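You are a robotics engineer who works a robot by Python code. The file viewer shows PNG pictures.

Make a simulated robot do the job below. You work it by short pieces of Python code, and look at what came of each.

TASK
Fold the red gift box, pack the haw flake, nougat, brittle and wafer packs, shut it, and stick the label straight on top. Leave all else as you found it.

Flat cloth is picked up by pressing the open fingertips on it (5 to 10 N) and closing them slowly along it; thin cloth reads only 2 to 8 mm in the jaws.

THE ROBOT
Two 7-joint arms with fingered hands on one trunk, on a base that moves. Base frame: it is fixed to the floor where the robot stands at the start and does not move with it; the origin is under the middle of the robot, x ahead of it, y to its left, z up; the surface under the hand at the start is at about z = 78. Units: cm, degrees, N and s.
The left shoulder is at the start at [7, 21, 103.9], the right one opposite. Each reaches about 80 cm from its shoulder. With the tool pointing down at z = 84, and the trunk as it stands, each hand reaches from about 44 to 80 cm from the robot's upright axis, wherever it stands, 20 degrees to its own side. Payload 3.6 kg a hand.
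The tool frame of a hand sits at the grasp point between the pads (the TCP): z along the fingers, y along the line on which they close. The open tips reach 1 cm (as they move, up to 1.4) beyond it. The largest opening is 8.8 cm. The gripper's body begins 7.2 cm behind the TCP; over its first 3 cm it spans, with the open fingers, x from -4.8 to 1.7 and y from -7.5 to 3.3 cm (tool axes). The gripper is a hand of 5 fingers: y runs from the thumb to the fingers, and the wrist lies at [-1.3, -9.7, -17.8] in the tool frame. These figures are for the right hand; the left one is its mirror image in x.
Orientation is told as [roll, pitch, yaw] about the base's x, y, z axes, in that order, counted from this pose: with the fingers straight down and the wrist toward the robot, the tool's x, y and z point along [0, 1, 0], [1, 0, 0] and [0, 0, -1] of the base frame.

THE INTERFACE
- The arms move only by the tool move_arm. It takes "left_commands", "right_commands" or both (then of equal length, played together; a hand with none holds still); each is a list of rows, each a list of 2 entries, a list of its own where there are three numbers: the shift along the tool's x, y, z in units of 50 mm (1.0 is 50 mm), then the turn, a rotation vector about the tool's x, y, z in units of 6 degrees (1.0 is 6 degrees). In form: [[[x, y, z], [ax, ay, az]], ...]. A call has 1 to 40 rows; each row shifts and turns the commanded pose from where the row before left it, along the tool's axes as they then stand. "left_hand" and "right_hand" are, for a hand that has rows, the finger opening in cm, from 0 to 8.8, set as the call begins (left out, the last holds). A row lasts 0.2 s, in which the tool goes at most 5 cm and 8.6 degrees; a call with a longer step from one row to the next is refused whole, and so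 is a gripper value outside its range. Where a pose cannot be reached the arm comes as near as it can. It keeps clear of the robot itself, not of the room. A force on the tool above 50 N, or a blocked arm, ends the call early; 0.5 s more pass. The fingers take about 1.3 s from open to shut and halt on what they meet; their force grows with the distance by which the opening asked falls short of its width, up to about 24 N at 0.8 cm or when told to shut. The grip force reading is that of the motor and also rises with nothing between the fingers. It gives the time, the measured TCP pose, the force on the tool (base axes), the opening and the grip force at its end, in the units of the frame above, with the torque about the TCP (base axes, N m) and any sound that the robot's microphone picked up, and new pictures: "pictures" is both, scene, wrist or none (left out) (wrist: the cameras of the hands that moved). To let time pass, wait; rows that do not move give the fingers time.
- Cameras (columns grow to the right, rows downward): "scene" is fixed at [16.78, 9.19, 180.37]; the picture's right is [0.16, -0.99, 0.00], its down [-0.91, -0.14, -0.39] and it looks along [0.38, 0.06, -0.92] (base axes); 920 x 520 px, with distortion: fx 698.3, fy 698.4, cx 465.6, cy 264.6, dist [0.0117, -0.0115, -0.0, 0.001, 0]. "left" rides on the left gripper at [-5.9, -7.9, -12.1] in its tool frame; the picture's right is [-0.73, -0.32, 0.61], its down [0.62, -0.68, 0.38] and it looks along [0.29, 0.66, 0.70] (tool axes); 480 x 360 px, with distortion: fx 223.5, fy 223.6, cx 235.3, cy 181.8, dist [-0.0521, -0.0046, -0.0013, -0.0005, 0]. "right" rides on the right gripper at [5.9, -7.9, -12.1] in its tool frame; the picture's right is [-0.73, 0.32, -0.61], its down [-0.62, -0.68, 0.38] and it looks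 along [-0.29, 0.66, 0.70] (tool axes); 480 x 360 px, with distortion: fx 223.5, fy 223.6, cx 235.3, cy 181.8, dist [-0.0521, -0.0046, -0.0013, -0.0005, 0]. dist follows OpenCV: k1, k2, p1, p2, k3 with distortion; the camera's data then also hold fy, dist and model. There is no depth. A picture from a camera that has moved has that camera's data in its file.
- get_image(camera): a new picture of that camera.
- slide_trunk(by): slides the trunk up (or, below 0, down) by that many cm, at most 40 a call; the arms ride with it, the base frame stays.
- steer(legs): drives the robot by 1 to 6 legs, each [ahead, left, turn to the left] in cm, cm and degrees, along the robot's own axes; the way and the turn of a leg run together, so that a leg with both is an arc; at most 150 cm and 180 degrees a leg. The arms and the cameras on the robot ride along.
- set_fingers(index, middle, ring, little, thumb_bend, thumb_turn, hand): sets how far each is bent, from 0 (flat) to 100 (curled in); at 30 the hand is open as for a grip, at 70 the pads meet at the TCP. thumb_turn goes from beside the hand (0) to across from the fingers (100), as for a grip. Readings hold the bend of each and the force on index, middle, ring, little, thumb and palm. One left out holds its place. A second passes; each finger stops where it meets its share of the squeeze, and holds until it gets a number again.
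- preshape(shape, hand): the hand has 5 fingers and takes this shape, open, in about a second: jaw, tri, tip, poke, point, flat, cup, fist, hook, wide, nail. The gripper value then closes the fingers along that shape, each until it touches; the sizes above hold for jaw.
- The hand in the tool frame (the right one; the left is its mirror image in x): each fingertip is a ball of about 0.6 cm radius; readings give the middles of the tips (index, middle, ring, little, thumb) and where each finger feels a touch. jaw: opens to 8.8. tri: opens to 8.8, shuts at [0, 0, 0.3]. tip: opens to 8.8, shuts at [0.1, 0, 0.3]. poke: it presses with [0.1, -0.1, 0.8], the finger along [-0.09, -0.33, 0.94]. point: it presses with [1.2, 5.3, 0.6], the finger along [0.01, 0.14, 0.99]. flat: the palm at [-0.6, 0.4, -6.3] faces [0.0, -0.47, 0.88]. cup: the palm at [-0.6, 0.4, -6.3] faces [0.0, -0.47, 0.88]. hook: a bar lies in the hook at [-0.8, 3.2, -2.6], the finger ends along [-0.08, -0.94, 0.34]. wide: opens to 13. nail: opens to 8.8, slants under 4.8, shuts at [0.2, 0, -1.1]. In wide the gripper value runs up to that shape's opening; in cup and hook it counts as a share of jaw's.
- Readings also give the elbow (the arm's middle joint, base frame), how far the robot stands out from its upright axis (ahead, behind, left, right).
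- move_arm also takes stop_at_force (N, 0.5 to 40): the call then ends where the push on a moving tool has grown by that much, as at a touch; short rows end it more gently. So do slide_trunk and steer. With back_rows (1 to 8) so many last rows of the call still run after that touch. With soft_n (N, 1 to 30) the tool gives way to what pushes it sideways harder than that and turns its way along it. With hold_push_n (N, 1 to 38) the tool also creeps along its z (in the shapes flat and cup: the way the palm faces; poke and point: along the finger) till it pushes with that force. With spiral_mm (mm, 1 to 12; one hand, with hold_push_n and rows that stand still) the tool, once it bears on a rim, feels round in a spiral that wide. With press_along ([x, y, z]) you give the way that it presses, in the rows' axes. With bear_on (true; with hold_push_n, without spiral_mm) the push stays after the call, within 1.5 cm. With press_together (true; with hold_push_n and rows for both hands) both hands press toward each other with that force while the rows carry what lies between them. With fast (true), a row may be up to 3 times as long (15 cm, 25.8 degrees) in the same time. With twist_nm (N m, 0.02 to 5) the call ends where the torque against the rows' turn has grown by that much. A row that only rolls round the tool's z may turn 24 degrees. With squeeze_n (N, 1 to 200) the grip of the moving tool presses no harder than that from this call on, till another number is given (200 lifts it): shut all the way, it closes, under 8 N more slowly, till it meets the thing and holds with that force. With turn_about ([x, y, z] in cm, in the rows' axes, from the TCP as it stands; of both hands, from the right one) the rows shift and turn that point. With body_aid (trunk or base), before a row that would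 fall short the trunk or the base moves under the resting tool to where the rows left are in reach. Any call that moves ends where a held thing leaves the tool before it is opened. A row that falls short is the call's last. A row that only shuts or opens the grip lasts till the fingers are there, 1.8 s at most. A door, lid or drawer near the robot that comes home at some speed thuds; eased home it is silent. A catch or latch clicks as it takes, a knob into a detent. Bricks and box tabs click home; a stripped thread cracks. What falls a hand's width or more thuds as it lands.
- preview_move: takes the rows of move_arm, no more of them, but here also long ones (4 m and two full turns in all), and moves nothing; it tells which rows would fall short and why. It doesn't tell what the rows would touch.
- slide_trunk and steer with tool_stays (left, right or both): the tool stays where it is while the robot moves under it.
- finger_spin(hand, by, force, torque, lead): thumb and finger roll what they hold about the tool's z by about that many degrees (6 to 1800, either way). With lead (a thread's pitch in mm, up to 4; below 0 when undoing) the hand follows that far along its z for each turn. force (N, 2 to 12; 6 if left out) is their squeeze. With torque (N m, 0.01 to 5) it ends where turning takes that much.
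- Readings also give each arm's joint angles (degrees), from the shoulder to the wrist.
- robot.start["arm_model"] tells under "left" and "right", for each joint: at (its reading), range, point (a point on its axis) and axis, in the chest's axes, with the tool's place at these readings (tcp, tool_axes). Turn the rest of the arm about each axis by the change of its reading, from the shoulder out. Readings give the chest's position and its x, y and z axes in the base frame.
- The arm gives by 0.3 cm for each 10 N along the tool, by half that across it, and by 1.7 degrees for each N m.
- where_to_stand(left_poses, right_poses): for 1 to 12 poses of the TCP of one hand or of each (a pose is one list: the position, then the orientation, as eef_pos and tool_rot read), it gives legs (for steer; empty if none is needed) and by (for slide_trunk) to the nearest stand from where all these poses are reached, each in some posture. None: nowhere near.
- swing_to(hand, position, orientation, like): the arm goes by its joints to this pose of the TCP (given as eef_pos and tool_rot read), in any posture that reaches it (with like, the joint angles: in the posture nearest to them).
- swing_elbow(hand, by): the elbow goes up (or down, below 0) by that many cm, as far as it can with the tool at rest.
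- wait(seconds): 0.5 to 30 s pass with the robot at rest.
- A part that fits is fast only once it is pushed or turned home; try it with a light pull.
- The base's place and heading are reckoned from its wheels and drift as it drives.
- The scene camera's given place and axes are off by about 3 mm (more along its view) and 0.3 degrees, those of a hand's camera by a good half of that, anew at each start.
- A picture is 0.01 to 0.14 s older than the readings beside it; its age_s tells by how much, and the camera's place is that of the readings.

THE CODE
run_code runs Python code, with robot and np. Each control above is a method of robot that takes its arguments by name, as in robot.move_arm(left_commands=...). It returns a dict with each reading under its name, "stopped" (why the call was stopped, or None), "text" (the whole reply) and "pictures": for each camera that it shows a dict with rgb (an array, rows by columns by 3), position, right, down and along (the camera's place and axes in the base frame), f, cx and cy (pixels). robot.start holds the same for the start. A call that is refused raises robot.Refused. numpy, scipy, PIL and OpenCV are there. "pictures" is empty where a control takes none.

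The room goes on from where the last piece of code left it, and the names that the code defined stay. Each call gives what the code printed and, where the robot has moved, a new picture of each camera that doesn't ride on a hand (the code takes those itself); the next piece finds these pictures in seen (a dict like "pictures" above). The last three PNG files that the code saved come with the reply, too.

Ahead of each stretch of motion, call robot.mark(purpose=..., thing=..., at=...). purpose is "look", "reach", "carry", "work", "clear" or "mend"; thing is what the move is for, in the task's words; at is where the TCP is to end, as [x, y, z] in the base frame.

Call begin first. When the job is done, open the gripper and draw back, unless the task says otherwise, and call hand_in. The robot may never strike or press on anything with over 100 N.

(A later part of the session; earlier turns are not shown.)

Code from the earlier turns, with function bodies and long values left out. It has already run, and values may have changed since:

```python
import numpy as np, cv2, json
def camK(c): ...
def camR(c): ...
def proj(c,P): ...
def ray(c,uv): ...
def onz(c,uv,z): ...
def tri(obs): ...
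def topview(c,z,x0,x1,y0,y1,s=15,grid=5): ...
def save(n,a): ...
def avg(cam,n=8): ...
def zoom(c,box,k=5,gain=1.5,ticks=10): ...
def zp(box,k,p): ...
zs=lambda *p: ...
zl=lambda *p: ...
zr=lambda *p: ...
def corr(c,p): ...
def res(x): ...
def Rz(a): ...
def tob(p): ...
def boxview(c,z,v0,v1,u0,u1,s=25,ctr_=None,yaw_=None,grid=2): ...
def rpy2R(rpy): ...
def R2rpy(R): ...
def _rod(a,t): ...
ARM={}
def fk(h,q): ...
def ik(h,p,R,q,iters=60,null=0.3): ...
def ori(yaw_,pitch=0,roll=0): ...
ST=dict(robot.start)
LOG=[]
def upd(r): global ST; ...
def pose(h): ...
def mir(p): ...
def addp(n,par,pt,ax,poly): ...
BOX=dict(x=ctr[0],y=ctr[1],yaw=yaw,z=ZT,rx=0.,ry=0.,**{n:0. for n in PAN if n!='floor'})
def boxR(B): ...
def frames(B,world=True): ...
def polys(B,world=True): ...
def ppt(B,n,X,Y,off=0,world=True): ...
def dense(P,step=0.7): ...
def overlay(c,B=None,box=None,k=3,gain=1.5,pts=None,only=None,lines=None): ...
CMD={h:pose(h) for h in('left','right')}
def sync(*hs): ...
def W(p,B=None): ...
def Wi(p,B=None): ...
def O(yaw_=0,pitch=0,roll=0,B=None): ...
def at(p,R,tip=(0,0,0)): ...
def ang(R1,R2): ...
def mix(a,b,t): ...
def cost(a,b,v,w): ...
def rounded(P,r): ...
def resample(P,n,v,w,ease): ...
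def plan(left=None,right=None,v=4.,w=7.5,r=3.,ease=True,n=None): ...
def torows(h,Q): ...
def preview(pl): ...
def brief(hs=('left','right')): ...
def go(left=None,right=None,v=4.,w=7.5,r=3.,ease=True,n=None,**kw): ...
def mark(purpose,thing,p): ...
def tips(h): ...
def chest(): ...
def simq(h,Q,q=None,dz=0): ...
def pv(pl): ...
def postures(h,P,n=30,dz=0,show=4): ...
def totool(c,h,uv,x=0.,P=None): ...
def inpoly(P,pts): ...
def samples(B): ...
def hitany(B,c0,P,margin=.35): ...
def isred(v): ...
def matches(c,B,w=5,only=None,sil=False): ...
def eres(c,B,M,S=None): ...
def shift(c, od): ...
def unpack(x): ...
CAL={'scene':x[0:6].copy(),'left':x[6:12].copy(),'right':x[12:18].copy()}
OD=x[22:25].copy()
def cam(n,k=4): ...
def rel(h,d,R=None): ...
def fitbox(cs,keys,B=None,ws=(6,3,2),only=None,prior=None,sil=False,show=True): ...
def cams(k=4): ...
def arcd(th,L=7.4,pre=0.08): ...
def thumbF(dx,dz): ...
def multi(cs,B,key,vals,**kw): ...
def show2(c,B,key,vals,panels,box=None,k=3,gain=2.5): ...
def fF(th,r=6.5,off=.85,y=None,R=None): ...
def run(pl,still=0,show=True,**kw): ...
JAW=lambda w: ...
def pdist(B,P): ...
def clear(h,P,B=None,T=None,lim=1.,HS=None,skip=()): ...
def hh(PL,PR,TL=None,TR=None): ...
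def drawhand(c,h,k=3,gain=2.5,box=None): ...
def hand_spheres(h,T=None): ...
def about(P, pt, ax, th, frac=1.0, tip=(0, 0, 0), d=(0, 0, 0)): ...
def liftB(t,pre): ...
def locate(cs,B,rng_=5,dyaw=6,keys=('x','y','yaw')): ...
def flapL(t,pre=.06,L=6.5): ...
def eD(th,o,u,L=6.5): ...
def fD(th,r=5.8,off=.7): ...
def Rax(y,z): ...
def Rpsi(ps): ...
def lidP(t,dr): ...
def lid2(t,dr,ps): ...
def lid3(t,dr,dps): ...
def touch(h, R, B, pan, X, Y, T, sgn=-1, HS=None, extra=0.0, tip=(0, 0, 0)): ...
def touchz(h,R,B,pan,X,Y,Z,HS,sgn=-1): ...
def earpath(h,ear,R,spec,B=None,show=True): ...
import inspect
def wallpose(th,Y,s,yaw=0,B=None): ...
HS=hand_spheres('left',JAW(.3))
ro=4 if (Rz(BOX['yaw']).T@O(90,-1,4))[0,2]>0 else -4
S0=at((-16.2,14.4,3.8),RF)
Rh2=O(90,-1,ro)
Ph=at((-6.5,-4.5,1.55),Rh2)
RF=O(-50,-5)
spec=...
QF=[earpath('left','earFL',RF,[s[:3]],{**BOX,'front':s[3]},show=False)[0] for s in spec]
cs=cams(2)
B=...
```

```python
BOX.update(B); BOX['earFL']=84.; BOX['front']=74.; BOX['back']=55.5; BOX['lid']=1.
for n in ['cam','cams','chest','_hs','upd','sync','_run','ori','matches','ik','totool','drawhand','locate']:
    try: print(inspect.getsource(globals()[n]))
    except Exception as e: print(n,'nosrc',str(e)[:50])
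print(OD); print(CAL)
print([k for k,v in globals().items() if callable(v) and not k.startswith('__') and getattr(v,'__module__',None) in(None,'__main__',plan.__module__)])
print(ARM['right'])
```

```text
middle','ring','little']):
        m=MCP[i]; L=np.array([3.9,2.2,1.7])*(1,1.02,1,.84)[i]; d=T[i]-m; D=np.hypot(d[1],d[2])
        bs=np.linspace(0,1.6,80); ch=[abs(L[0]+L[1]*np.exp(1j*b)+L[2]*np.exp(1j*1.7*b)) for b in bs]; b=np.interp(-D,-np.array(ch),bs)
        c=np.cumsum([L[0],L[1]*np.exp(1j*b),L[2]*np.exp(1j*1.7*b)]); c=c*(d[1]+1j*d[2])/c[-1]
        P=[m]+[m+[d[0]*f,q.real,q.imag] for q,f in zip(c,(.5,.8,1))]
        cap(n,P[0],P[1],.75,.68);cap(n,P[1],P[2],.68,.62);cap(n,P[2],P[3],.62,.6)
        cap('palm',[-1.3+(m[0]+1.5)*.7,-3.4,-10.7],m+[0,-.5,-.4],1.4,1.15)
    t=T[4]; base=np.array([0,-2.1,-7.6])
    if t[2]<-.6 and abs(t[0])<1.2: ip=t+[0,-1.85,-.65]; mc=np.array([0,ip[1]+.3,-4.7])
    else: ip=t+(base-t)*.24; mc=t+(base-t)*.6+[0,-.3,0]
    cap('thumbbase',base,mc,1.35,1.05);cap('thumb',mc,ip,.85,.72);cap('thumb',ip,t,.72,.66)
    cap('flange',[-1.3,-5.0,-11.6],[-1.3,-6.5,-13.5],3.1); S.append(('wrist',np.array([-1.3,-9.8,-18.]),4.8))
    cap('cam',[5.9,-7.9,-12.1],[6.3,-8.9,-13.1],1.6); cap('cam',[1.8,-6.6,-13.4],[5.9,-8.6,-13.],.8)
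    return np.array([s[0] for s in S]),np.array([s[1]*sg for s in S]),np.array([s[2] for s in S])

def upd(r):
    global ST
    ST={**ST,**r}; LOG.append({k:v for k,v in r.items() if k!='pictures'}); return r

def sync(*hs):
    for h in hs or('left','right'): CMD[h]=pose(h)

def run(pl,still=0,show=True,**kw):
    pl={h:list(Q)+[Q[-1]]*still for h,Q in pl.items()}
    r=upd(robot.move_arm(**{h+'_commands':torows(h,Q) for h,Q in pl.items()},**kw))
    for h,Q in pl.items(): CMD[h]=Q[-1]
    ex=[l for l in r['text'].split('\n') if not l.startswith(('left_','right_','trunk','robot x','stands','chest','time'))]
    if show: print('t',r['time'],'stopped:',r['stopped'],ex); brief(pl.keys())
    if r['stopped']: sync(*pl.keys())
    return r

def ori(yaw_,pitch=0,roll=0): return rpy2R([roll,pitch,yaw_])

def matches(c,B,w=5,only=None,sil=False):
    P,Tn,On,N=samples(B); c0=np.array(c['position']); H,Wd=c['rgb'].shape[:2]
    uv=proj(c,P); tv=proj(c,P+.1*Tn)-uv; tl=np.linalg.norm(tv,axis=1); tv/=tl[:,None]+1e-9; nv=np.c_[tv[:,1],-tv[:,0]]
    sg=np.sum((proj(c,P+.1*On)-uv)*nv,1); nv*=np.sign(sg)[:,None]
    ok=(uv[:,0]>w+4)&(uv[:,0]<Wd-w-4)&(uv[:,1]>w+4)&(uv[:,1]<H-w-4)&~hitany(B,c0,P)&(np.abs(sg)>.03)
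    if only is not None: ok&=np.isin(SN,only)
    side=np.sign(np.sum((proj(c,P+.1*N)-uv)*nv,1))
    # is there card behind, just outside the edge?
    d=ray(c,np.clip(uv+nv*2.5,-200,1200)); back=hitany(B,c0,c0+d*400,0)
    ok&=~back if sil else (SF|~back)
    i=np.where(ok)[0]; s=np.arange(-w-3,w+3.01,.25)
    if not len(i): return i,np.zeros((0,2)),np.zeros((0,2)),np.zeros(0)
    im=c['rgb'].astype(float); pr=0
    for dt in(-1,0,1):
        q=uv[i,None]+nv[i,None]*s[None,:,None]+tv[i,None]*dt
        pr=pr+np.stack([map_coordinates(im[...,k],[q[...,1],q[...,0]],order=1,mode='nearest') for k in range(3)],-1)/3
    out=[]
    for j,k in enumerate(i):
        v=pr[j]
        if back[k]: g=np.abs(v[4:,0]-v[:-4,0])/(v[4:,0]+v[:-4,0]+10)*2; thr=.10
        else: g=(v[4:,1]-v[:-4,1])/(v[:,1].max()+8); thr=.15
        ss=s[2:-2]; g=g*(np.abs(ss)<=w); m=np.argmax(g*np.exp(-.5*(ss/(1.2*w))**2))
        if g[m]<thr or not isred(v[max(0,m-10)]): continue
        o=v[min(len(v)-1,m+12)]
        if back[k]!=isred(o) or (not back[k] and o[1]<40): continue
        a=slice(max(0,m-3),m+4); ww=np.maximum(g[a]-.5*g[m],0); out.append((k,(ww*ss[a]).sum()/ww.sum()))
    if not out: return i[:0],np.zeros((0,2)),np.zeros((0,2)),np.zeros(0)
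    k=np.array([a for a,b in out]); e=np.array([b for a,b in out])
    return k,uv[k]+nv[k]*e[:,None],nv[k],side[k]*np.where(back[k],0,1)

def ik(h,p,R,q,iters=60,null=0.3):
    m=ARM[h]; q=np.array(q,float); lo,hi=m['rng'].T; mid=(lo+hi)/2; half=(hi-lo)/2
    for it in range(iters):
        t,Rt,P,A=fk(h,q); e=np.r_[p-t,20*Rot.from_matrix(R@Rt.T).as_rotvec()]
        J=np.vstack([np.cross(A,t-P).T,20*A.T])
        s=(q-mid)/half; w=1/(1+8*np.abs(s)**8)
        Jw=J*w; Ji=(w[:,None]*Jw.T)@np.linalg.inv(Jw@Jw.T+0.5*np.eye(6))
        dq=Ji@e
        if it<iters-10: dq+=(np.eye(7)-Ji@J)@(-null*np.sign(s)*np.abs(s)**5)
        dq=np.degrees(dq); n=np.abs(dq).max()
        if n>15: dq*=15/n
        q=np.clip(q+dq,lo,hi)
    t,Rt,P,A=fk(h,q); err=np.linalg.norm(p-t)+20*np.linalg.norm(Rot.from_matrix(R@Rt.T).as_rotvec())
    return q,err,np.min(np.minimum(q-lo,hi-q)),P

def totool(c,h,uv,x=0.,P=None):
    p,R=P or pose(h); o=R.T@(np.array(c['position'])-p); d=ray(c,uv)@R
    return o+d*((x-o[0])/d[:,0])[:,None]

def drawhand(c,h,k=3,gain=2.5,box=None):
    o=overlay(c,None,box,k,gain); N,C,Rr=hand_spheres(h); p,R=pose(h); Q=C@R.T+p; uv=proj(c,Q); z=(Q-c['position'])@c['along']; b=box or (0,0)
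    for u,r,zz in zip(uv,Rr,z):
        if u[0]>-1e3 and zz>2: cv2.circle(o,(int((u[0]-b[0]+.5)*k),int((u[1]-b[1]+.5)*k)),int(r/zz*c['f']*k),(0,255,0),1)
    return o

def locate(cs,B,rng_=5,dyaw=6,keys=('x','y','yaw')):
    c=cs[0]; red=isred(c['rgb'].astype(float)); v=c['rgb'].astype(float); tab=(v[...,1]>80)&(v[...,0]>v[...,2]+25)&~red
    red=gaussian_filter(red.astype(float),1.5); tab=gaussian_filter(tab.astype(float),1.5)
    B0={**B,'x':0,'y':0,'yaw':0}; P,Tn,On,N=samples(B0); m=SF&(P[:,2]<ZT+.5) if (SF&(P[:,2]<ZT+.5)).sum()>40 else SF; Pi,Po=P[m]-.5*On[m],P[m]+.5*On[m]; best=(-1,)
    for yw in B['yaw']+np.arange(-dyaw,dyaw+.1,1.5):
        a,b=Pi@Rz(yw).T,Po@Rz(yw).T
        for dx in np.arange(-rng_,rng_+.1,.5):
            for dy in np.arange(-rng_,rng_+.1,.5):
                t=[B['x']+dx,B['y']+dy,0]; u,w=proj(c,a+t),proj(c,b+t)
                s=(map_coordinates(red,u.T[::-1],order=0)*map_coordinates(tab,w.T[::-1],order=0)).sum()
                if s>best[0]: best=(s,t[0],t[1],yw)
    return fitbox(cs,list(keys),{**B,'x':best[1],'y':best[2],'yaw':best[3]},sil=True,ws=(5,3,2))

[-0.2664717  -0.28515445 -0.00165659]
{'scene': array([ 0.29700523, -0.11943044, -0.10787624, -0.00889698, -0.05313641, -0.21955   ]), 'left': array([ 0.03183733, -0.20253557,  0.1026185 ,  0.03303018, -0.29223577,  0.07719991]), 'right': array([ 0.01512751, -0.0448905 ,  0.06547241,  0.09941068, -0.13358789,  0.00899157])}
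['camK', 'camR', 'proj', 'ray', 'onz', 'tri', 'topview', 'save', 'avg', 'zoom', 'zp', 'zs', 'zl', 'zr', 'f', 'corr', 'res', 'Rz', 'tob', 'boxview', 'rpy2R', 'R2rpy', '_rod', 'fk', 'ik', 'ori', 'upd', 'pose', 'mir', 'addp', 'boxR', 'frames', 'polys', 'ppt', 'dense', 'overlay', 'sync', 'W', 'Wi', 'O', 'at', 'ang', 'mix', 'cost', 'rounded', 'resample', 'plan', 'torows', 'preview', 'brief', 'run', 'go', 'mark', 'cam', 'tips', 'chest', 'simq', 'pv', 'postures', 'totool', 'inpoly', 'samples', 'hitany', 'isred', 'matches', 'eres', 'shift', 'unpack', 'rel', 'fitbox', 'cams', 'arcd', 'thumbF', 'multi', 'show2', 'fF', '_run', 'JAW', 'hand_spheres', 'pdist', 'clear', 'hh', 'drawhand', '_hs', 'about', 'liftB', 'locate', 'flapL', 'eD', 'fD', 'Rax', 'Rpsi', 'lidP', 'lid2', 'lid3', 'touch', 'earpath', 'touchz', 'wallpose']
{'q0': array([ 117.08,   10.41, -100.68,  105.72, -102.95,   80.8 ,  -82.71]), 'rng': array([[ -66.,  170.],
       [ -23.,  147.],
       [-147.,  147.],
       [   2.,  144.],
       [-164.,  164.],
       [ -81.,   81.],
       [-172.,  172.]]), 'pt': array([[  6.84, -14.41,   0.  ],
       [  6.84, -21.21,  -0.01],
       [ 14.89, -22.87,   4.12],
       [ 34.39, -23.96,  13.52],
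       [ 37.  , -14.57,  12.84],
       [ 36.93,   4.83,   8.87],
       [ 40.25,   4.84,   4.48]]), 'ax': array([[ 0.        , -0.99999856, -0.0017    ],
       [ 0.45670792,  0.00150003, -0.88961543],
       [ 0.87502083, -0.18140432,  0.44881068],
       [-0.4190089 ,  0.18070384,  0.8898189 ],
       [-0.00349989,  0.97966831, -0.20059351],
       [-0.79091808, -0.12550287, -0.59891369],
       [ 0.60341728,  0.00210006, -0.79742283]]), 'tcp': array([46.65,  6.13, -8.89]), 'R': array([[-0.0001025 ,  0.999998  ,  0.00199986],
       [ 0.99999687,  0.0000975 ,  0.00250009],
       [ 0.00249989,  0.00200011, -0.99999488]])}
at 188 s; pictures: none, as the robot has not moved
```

```python
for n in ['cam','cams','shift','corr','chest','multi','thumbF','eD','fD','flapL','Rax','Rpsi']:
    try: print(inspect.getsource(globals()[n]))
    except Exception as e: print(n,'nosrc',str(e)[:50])
print(len(LOG))
for r_ in LOG[-75:]:
    if 'left_eef_pos' in r_: print(r_['time'],'L',np.round(r_['left_eef_pos'],1),np.round(r_['left_tool_rot']),r_['left_contact_force'],r_['left_finger forces'][0],r_['left_finger forces'][4],r_['left_shape'],'R',np.round(r_['right_eef_pos'],1),r_['right_contact_force'],r_['right_shape'])
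```

```text
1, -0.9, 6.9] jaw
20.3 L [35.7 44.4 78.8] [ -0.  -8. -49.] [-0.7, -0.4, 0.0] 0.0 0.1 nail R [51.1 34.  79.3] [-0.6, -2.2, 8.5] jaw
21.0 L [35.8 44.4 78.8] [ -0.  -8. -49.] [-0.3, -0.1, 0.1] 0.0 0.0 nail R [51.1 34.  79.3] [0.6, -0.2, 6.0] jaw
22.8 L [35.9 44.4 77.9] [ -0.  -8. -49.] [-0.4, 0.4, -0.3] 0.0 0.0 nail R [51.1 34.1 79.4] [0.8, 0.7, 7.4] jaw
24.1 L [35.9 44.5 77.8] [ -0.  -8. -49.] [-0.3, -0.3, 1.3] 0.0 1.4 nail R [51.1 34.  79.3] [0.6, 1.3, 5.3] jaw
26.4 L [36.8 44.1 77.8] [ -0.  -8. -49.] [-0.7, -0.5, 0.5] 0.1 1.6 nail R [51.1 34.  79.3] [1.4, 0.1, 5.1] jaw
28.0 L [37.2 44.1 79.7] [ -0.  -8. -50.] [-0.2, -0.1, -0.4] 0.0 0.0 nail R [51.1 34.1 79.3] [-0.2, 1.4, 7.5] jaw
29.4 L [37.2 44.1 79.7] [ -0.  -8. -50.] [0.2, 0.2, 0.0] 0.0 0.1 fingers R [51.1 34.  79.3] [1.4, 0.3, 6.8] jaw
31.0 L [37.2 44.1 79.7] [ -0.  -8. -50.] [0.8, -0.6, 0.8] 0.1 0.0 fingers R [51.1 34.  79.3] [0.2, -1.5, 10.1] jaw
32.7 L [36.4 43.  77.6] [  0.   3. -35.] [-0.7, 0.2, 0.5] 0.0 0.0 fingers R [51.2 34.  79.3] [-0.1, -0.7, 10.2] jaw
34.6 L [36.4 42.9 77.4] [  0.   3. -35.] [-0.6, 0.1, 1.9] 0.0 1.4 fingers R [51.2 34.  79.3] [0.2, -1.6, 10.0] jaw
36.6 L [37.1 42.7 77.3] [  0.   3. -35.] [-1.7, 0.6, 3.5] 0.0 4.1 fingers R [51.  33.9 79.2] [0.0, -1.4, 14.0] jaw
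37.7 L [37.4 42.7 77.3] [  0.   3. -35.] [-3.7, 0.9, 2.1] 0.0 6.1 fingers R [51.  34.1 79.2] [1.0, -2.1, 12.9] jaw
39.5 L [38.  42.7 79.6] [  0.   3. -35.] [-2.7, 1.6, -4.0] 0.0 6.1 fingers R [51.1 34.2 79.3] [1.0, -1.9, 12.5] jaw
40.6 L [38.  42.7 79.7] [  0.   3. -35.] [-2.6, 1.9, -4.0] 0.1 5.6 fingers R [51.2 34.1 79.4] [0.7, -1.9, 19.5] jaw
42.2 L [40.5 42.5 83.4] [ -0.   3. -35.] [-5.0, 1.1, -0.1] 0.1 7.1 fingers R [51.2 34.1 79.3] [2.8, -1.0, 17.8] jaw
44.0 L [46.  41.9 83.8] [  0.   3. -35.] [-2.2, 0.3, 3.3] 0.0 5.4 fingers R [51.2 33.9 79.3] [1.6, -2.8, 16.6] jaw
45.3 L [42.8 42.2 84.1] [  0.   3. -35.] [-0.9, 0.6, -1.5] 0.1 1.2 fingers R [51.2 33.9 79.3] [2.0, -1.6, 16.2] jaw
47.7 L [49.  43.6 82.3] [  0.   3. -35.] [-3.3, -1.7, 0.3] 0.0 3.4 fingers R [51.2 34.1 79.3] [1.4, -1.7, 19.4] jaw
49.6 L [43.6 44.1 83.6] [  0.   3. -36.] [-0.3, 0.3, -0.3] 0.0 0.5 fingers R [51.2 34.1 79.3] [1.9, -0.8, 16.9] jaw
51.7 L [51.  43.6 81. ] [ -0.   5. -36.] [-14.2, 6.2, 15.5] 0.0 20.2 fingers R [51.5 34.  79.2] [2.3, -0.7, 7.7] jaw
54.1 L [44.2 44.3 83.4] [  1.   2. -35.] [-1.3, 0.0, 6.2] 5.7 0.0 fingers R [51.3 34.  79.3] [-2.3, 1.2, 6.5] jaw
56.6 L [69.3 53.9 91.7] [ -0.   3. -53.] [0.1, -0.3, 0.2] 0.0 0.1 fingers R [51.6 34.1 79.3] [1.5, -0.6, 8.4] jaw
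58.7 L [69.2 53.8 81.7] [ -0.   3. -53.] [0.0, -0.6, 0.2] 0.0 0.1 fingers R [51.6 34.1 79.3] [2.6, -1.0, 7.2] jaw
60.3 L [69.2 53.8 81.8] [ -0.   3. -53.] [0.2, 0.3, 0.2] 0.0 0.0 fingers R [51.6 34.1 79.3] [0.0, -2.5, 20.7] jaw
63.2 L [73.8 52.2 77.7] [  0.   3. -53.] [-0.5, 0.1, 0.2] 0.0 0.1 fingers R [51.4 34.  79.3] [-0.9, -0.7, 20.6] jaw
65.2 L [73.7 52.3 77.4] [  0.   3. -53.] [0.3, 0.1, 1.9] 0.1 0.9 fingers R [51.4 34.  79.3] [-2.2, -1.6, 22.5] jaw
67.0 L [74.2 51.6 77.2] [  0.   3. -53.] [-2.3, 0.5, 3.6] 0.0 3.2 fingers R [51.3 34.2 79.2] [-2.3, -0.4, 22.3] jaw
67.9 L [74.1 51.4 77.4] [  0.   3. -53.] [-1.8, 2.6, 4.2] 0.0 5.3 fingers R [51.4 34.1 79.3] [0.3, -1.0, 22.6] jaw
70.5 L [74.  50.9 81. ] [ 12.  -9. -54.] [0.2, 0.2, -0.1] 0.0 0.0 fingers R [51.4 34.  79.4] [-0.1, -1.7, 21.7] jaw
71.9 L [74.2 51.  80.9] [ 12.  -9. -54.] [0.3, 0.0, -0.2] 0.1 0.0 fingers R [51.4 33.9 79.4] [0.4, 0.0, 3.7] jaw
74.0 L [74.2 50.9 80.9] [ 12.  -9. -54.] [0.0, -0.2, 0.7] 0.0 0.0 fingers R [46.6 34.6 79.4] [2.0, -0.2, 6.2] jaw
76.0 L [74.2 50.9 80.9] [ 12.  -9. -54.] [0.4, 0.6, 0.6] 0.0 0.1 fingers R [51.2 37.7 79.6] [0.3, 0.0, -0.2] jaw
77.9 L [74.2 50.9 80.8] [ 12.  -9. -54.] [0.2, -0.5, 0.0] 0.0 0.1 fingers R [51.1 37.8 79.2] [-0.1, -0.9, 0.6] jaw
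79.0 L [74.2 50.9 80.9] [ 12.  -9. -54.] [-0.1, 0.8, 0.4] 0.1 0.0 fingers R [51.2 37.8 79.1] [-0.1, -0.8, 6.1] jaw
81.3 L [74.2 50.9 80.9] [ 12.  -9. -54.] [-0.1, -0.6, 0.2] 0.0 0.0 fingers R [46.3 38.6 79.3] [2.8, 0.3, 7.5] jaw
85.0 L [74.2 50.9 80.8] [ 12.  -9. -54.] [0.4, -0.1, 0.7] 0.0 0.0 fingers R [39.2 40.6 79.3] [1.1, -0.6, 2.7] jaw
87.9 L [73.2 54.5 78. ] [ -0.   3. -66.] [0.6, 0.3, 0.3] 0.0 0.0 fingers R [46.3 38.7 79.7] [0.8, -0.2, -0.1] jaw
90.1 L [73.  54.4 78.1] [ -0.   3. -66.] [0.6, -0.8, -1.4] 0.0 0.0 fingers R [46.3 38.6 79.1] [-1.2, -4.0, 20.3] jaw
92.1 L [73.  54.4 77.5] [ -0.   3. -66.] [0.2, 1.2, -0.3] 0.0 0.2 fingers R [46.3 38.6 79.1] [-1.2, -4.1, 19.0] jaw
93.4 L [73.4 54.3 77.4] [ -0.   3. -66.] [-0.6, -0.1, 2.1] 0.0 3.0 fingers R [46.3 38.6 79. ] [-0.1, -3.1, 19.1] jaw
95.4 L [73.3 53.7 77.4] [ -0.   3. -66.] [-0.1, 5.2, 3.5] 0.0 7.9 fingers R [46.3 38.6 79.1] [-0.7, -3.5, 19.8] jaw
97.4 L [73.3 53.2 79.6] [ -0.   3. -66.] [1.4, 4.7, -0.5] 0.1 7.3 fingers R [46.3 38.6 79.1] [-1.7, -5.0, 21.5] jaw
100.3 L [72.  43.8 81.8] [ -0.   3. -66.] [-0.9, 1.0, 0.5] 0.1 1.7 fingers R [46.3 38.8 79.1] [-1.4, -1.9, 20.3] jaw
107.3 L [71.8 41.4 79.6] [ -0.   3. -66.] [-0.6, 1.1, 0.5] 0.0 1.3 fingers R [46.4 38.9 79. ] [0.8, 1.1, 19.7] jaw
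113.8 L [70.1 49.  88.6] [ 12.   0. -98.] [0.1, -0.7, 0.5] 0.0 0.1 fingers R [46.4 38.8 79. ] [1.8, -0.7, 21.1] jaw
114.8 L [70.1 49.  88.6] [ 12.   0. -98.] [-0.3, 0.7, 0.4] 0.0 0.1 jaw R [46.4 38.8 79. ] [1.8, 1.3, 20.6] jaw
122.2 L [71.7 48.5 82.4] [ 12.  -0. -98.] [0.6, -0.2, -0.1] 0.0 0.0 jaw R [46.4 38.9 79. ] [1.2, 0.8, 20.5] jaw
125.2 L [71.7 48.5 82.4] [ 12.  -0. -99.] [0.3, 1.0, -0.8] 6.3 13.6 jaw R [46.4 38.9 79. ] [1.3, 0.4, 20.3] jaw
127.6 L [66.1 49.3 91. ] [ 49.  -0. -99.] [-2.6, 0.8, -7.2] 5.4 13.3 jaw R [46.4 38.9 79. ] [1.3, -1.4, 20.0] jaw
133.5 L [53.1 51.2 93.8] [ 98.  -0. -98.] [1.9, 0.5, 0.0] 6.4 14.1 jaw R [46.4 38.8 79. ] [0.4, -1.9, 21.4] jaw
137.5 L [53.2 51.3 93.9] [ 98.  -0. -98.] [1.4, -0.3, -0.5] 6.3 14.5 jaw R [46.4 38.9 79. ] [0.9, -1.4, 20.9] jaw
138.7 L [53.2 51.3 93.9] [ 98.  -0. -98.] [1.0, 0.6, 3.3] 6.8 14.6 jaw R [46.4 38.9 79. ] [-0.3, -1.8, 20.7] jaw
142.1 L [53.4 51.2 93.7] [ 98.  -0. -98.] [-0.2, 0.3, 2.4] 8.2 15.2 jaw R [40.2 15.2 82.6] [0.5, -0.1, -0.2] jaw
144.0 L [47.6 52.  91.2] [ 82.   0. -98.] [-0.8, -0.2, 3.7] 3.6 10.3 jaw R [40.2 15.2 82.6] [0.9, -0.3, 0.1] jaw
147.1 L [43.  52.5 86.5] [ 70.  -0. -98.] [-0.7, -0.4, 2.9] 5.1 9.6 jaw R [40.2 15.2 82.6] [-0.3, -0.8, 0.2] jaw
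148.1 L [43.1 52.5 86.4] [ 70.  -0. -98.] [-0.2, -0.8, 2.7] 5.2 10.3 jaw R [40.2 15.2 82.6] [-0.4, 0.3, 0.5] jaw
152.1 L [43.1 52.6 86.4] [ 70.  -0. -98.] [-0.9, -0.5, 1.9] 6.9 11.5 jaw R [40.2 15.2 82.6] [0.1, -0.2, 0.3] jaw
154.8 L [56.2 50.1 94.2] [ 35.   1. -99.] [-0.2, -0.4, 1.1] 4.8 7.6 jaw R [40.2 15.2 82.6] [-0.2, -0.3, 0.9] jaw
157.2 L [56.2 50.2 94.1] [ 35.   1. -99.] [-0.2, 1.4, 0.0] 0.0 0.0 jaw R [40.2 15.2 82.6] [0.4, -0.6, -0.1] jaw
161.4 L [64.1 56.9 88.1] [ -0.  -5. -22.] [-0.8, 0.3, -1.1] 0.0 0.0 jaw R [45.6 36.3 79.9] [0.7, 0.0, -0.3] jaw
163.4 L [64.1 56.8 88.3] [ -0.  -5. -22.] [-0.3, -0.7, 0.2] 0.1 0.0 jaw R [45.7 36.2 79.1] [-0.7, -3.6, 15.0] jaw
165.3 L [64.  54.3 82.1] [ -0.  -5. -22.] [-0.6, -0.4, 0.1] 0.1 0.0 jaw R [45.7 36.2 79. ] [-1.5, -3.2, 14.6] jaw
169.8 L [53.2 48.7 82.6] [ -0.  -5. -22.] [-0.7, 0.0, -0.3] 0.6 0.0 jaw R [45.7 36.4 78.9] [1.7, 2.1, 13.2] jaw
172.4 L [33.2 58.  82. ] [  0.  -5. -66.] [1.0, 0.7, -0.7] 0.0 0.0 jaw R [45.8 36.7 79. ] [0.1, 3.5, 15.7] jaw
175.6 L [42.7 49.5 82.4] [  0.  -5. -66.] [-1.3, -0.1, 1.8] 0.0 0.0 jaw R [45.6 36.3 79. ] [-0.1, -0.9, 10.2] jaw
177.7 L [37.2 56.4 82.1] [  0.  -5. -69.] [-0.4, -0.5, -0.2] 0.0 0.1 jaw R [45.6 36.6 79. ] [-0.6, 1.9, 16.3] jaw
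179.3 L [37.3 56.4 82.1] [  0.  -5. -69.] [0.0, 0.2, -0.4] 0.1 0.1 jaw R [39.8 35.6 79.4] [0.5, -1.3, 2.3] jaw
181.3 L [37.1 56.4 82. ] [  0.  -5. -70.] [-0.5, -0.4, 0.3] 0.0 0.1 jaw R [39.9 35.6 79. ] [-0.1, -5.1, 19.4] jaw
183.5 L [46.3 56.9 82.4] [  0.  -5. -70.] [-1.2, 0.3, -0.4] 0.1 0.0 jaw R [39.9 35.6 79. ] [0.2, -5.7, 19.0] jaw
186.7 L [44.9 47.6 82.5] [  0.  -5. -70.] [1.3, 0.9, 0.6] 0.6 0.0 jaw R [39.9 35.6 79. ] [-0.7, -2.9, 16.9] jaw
at 188 s; pictures: none, as the robot has not moved
```

```python
RP=O(-90,-9)
wp=[at((-3.9,12,4.6),O(-50,-5)),at((-3.4,16,6.2),O(-55,-5)),at((-1.5,15.5,11.5),O(-78,-8)),at((0.5,14,11.8),RP)]
pl=plan(left=wp,v=3.5,r=2)
for P,(q,e,m,J) in zip(pl['left'],simq('left',pl['left'])): print(Wi(P[0]).round(1),round(m),clear('left',P,BOX,HS=HS,lim=1.0))
print(clear('left',wp[-1],BOX,T=JAW(9.5),lim=2))
print(pv(pl))
def stance(X,Y,Z,hd=0): return W((X,Y,Z)),Rz(BOX['yaw']+hd)
def simq2(h,Q,st,q=None):
    c,Rc=st; q=ST[h+'_joint angles'] if q is None else q; o=[]
    for i,(p,R) in enumerate(Q):
        q,e,m,P=ik(h,Rc.T@(p-c),Rc.T@R,q,iters=60 if i==0 else 30,null=.15); o.append((q,e,m,P@Rc.T+c))
    return o
tests={'left':[at((-1.5,10,1),RP)],
 'right':[at((-6.5,-4.5,1),Rh2),at((-8,-10,11),O(70,-3)),at((-16,-14.5,3.8),O(50,-5)),at((-8,-17.8,4.2),O(50,-5)),at((-5.8,-8.5,4.2),O(50,-5)),at((3,-19,11),O(25,-5)),at((15,-17,4),O(20,-5)),at((5,-9,4.4),O(12,-5)),at((0,-26,8),O(45,0)),at((0,-27,-.7),O(65,3)),at((0,-18,12),O(80,-10)),at((0,-11,13),O(90,-30)),at((0,-12,6),O(90,0)),at((0,-12,1.5),O(90,0))]}
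for st in[(-48,-9,42.8,0),(-48,-9,37,0),(-46,-9,39,0),(-50,-9,37,0)]:
    print(st)
    for h,Q in tests.items(): print('  ',h,[(round(e,1),round(m)) for q,e,m,J in simq2(h,Q,stance(*st))])
```

```text
[-5.1 10.1  4.3] 28 [(-0.46, 'thumb', 'earFL'), (-0.19, 'thumbbase', 'earFL'), (0.45, 'little', 'earFL')]
[-3.9 12.9  5. ] 31 [(-0.58, 'middle', 'earFL'), (-0.14, 'ring', 'earFL'), (-0.04, 'thumb', 'earFL'), (0.19, 'index', 'earFL')]
[-3.3 15.4  6.4] 34 [(-0.02, 'index', 'earFL'), (0.83, 'middle', 'earFL')]
[-2.8 15.8  8. ] 37 []
[-2.2 15.7  9.5] 31 []
[-1.6 15.4 10.9] 26 []
[-0.7 14.9 11.6] 22 []
[ 0.1 14.3 11.7] 20 []
[ 0.5 14.  11.8] 19 []
[]
9 rows; ['every row is in reach']
None
(-48, -9, 42.8, 0)
   left [(np.float64(0.0), 24)]
   right [(np.float64(0.0), 34), (np.float64(0.0), 25), (np.float64(0.0), 12), (np.float64(0.0), 23), (np.float64(0.0), 29), (np.float64(0.0), 23), (np.float64(0.0), 37), (np.float64(0.0), 18), (np.float64(0.0), 34), (np.float64(0.0), 45), (np.float64(0.0), 35), (np.float64(0.0), 27), (np.float64(0.0), 28), (np.float64(0.0), 31)]
(-48, -9, 37, 0)
   left [(np.float64(0.0), 23)]
   right [(np.float64(0.0), 31), (np.float64(0.0), 20), (np.float64(0.0), 4), (np.float64(0.0), 16), (np.float64(0.0), 25), (np.float64(0.0), 23), (np.float64(0.0), 34), (np.float64(0.0), 17), (np.float64(0.0), 29), (np.float64(0.0), 41), (np.float64(0.0), 32), (np.float64(0.0), 27), (np.float64(0.0), 27), (np.float64(0.0), 29)]
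(-46, -9, 39, 0)
   left [(np.float64(0.0), 25)]
   right [(np.float64(0.0), 32), (np.float64(0.0), 18), (np.float64(0.0), 3), (np.float64(0.0), 15), (np.float64(0.0), 24), (np.float64(0.0), 22), (np.float64(0.0), 33), (np.float64(0.0), 16), (np.float64(0.0), 26), (np.float64(0.0), 43), (np.float64(0.0), 35), (np.float64(0.0), 30), (np.float64(0.0), 28), (np.float64(0.0), 30)]
(-50, -9, 37, 0)
   left [(np.float64(0.0), 22)]
   right [(np.float64(0.0), 31), (np.float64(0.0), 25), (np.float64(0.0), 7), (np.float64(0.0), 20), (np.float64(0.0), 28), (np.float64(0.0), 24), (np.float64(0.0), 35), (np.float64(0.0), 19), (np.float64(0.0), 34), (np.float64(0.0), 39), (np.float64(0.0), 30), (np.float64(0.0), 25), (np.float64(0.0), 26), (np.float64(0.0), 28)]
at 190 s; pictures: scene
```

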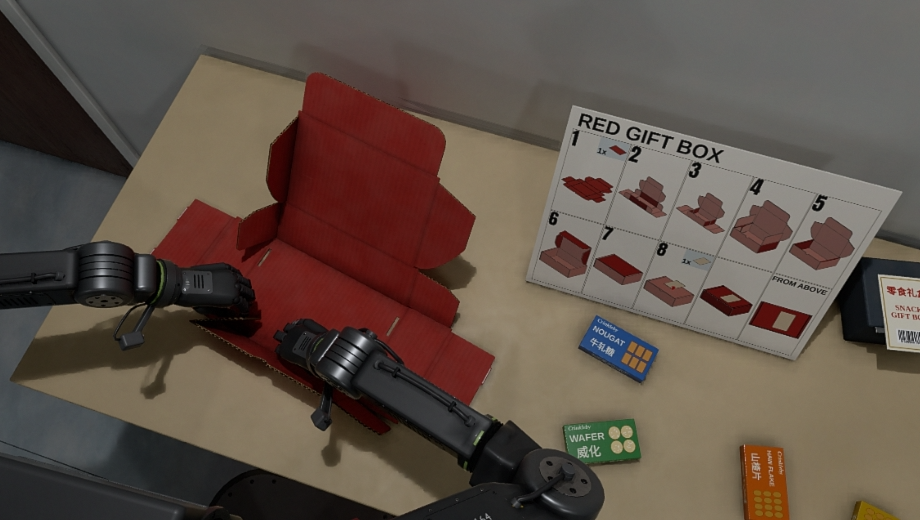

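```python
mark('reach','left ears of the red gift box',wp[-1][0])
r=run(pl)
r=upd(robot.set_fingers(index=48,middle=48,ring=48,little=48,thumb_bend=0,thumb_turn=100,hand='left'))
print(r['left_fingertips'],r['left_bend'])
r=upd(robot.steer(legs=[[-6.5,1.0,-15]],tool_stays='both'))
print(r['stopped']); print(r['text']); brief()
cs=cams(3)
B=fitbox(cs,['x','y','yaw','front','back','lid','earBL','dustL','earFL','earFR'],BOX,sil=True,ws=(8,5,3,2))
save('a.png',overlay(cs[0],B,box=(110,50,520,450),k=3,gain=1.5))
save('b.png',overlay(cs[1],B,k=2,gain=2)); save('c.png',overlay(cs[2],B,k=2,gain=2.5))
```

```text
t 192.1 stopped: None ["left joints allow a turn about the tool's z of: [100.0, -230.0]", 'stops so far: 1, the hardest at 52 N']
left box [ 0.47 13.95 11.93] rpy [ -0.1  -9.  -89.8] err [-0.05 -0.04  0.13] 0.2 F [0.8, -0.7, -0.2] w 0.38 ff [0.0, 0.0, 0.1, 0.1, 0.0, 0.0] q [62, 46, -77, 90, 115, -64, -74]
[[-0.46, 2.95, 0.3], [0.91, 3.01, 0.31], [2.36, 3.18, 0.12], [3.6, 3.15, -1.02], [-0.17, -6.42, -0.5]] [48.0, 48.0, 48.0, 48.0, 2.0, 96.0]
None
time: 196.2
left_eef_pos: [52.79, 50.58, 89.98]
left_tool_rot: [-0.2, -9.1, -109.5]
left_contact_force: [-0.3, 0.6, -0.2]
left_torque: [0.01, -0.02, -0.02]
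left_grip_width: 8.05
left_gripper_force: 0.0
left_shape: fingers
left_bend: [48.0, 48.0, 48.0, 48.0, 3.0, 95.0]
left_finger forces: [0.0, 0.0, 0.1, 0.1, 0.0, 0.0]
left_fingertips: [[-0.46, 2.95, 0.3], [0.91, 3.01, 0.31], [2.32, 3.12, 0.04], [3.6, 3.15, -1.02], [-0.1, -6.57, -0.52]]
left_joint angles: [58.9, 58.7, -72.9, 86.9, 120.7, -63.1, -78.2]
left_elbow: [36.72, 80.75, 112.4]
right_eef_pos: [39.91, 35.76, 78.98]
right_tool_rot: [-3.9, -1.1, 70.4]
right_contact_force: [-1.1, -3.6, 18.0]
right_still pressing with: 18
right_torque: [0.41, -0.18, 0.14]
right_grip_width: 7.55
right_gripper_force: 0.1
right_shape: jaw
right_bend: [32.0, 30.0, 30.0, 30.0, 38.0, 97.0]
right_finger forces: [0.0, 13.5, 0.0, 0.0, 4.5, 0.1]
right_fingertips: [[0.48, 4.88, 0.21], [-0.91, 4.98, 0.37], [-2.29, 4.95, 0.11], [-3.61, 4.85, -1.63], [0.05, -4.74, 0.14]]
right_touch: [-, [-0.44, 5.16, 0.9], -, -, [0.4, -5.34, 0.75]]
right_joint angles: [48.0, 25.0, -80.8, 94.2, 65.8, -47.2, -29.4]
right_elbow: [15.77, 6.29, 102.05]
trunk travel left (down, up): [-74.6, 19.4]
robot x, y, heading: [-1.12, 45.49, -19.9]
stands out: [54.3, 26.7, 52.7, 37.9]
chest position: [-0.52, 45.46, 120.81]
chest axes: [[0.9403, -0.3403, -0.0012], [0.3403, 0.9403, -0.0003], [0.0012, -0.0001, 1.0]]
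stops so far: 1, the hardest at 52 N
left box [ 0.55 14.1  11.78] rpy [ -0.2  -9.1 -89.6] err [ 0.08  0.08 -0.02] 0.4 F [-0.3, 0.6, -0.2] w 8.05 ff [0.0, 0.0, 0.1, 0.1, 0.0, 0.0] q [59, 59, -73, 87, 121, -63, -78]
right box [-6.52 -4.21  0.78] rpy [-3.9 -1.1 90.3] err [ 0.04  0.3  -0.17] 0.3 F [-1.1, -3.6, 18.0] w 7.55 ff [0.0, 13.5, 0.0, 0.0, 4.5, 0.1] q [48, 25, -81, 94, 66, -47, -29]
{'x': 47.44, 'y': 37.55, 'yaw': -19.89, 'front': 69.28, 'back': 55.28, 'lid': 1.04, 'earBL': 73.55, 'dustL': 92.58, 'earFL': 85.64, 'earFR': -8.41} [(151, 0.4), (104, 0.43), (34, 0.38)]
at 198 s; pictures: scene, a.png, b.png, c.png
```

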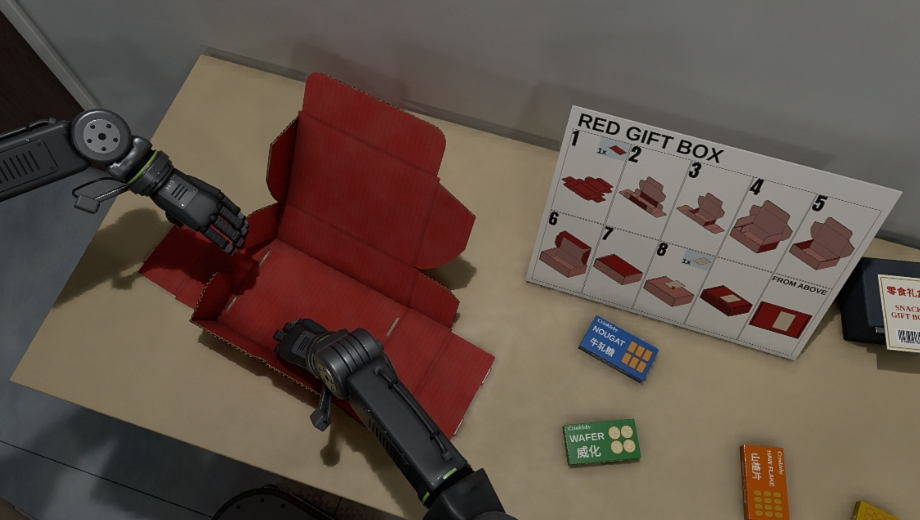

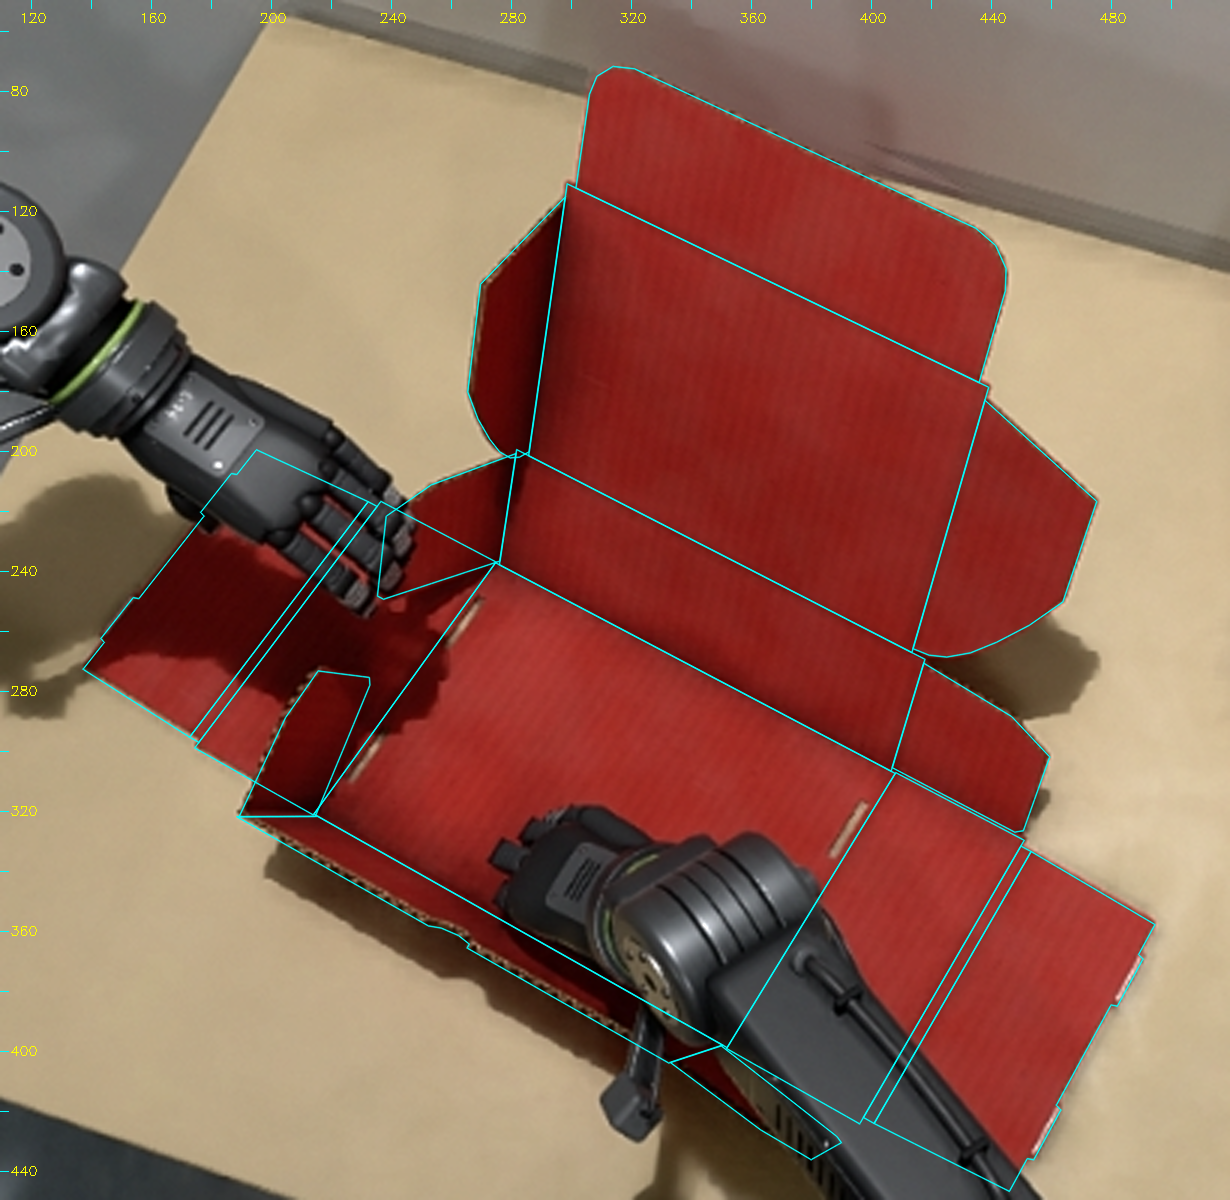

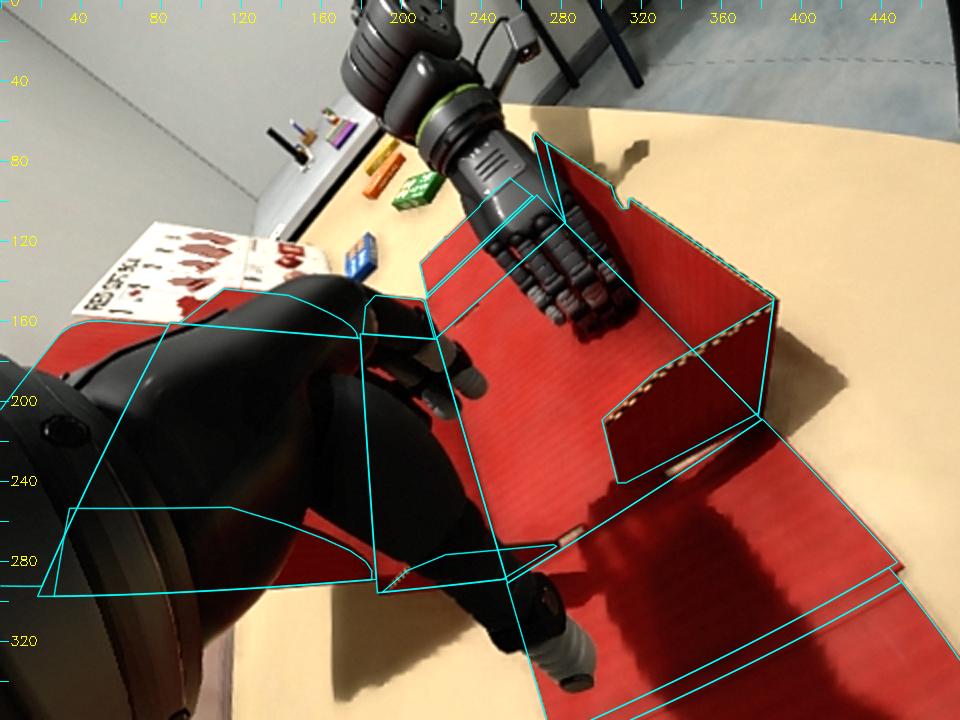

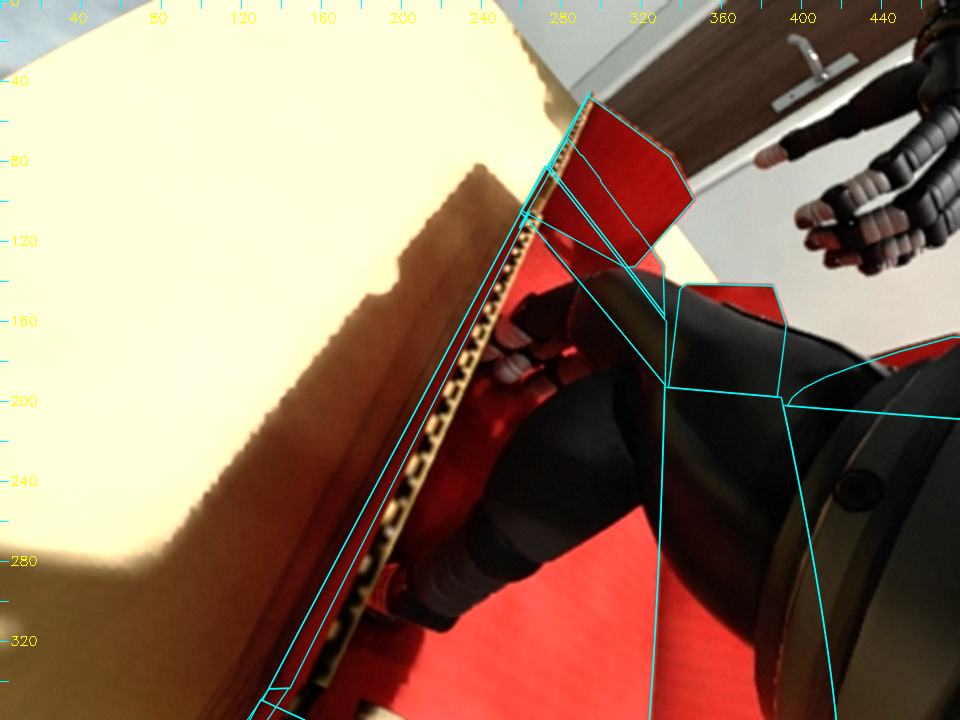

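```python
BOX.update(B); sync('left')
CMD['right']=(pose('right')[0]-[0,0,.3],pose('right')[1])
Yp=-4.5
wp=[at((-6.3,-4.2,5),Rh2),at((-7,-4.3,10),O(72,-4)),wallpose(69.3,Yp,11.5),wallpose(69.3,Yp,5.2)]
pl=plan(right=wp,v=4,r=2)
for P,(q,e,m,J) in zip(pl['right'],simq('right',pl['right'])): print(Wi(P[0]).round(1),q.round().astype(int).tolist(),round(e,1),round(m),clear('right',P,BOX,T=JAW(4.5),lim=.8),hh(pose('left'),P,None,JAW(4.5)))
print([round(m) for q,e,m,J in simq('right',pl['right']+[wallpose(t,Yp,5.2) for t in(75,82,88)])][-3:])
print(pv(pl))
```

```text
[-6.4 -4.2  2.3] [50, 25, -81, 96, 66, -49, -27] 0.0 32 [] (12.5, 'index', 'ring')
[-6.4 -4.2  5.8] [53, 27, -81, 102, 64, -50, -18] 0.0 31 [] (11.5, 'index', 'ring')
[-6.7 -4.3  7.8] [55, 29, -81, 107, 60, -50, -6] 0.0 31 [] (11.4, 'index', 'ring')
[-7.  -4.3  9. ] [55, 30, -81, 111, 53, -51, 7] 0.0 30 [] (11.7, 'index', 'middle')
[-7.5 -4.3  9.6] [54, 31, -82, 115, 44, -52, 19] 0.0 29 [] (12.0, 'index', 'middle')
[-7.9 -4.3  9.9] [54, 31, -84, 119, 34, -55, 31] 0.0 25 [] (12.4, 'index', 'middle')
[-8.4 -4.4 10.2] [55, 31, -87, 122, 25, -58, 44] 0.0 22 [] (12.8, 'index', 'middle')
[-8.9 -4.4 10.3] [59, 30, -94, 124, 17, -62, 59] 0.0 19 [] (13.1, 'index', 'index')
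[-9.3 -4.4 10.4] [69, 27, -106, 126, 11, -68, 77] 0.0 13 [] (13.5, 'index', 'index')
[-9.8 -4.4 10.5] [82, 18, -121, 127, 10, -74, 100] 0.0 7 [] (13.8, 'index', 'index')
[-10.3  -4.4  10.5] [97, 3, -134, 128, 15, -78, 126] 0.0 3 [] (14.2, 'index', 'index')
[-10.8  -4.4  10.6] [105, -11, -141, 127, 24, -80, 146] 0.0 1 [] (14.7, 'index', 'index')
[-11.2  -4.5  10.5] [110, -22, -143, 126, 33, -81, 159] 0.1 0 [] (15.1, 'index', 'index')
[-11.5  -4.5  10.2] [110, -23, -142, 124, 40, -81, 164] 1.9 0 [] (15.6, 'index', 'index')
[-11.3  -4.5   8.5] [106, -23, -143, 120, 44, -81, 167] 3.6 0 [] (15.9, 'index', 'index')
[-10.4  -4.5   6.1] [100, -23, -147, 116, 40, -81, 166] 3.5 0 [] (15.7, 'index', 'index')
[-9.9 -4.5  4.9] [98, -23, -147, 113, 39, -81, 165] 2.8 0 [] (15.7, 'index', 'index')
[0, 3, 7]
17 rows; ['every row is in reach']
None
at 200 s; pictures: scene
```

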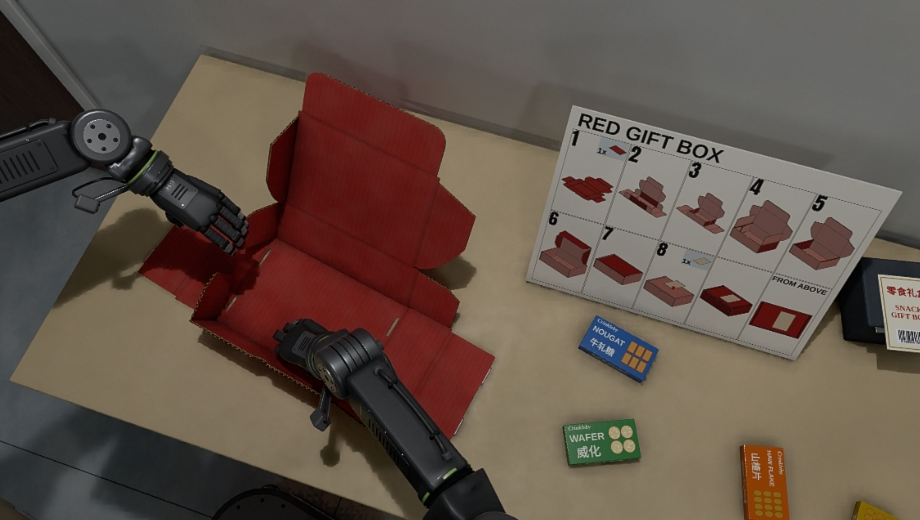

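```python
def swivel(h,P,q,st=None,N=40):
    # walk the self-motion of the arm both ways from q
    c,Rc=st or chest(); p,R=Rc.T@(P[0]-c),Rc.T@P[1]; q,e,m,J=ik(h,p,R,q,iters=60,null=0); out=[(q,e,m,J)]
    for sg in(1,-1):
        qq=q.copy(); prev=None; o=[]
        for i in range(N):
            t,Rt,Pj,A=fk(h,qq); Jc=np.vstack([np.cross(A,t-Pj).T,20*A.T]); n=np.linalg.svd(Jc)[2][-1]
            n=n*(sg if prev is None else np.sign(n@prev)); prev=n
            qq,e,m,J=ik(h,p,R,qq+n*12,iters=15,null=0)
            if e>.2 or m<.01: break
            o.append((qq,e,m,J))
        out=out+o if sg>0 else o[::-1]+out
    return [(q,e,m,J@Rc.T+c) for q,e,m,J in out]
for P in(wallpose(69.3,Yp,5.2),wallpose(88,Yp,5.2),wallpose(88,Yp,5.2,yaw=15),wallpose(88,-8,5.2,yaw=0)):
    print('--')
    for q,e,m,J in swivel('right',P,[20,30,-60,110,0,-60,40])[::2]: print(q.round().astype(int).tolist(),round(e,1),round(m),Wi(J[3]).round())
```

```text
--
[-27, -20, -36, 113, -57, -46, 31] 0.0 3 [-52. -18.  16.]
[-18, -9, -44, 113, -55, -58, 42] 0.0 14 [-48. -23.  13.]
[-7, 1, -53, 113, -50, -70, 52] 0.0 11 [-43. -28.  12.]
[5, 8, -64, 113, -43, -81, 62] 0.0 0 [-37. -32.  12.]
--
[-10, -19, -35, 111, -39, -77, 24] 0.0 4 [-43. -19.  14.]
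--
[-12, -21, -29, 114, -27, -72, 2] 0.0 2 [-44. -18.  15.]
[-4, -9, -37, 114, -22, -78, 16] 0.0 3 [-41. -23.  13.]
--
[-15, -22, -28, 116, -37, -72, 14] 0.0 1 [-46. -17.  15.]
[-7, -10, -36, 116, -31, -81, 26] 0.0 0 [-42. -23.  13.]
at 200 s; pictures: none, as the robot has not moved
```

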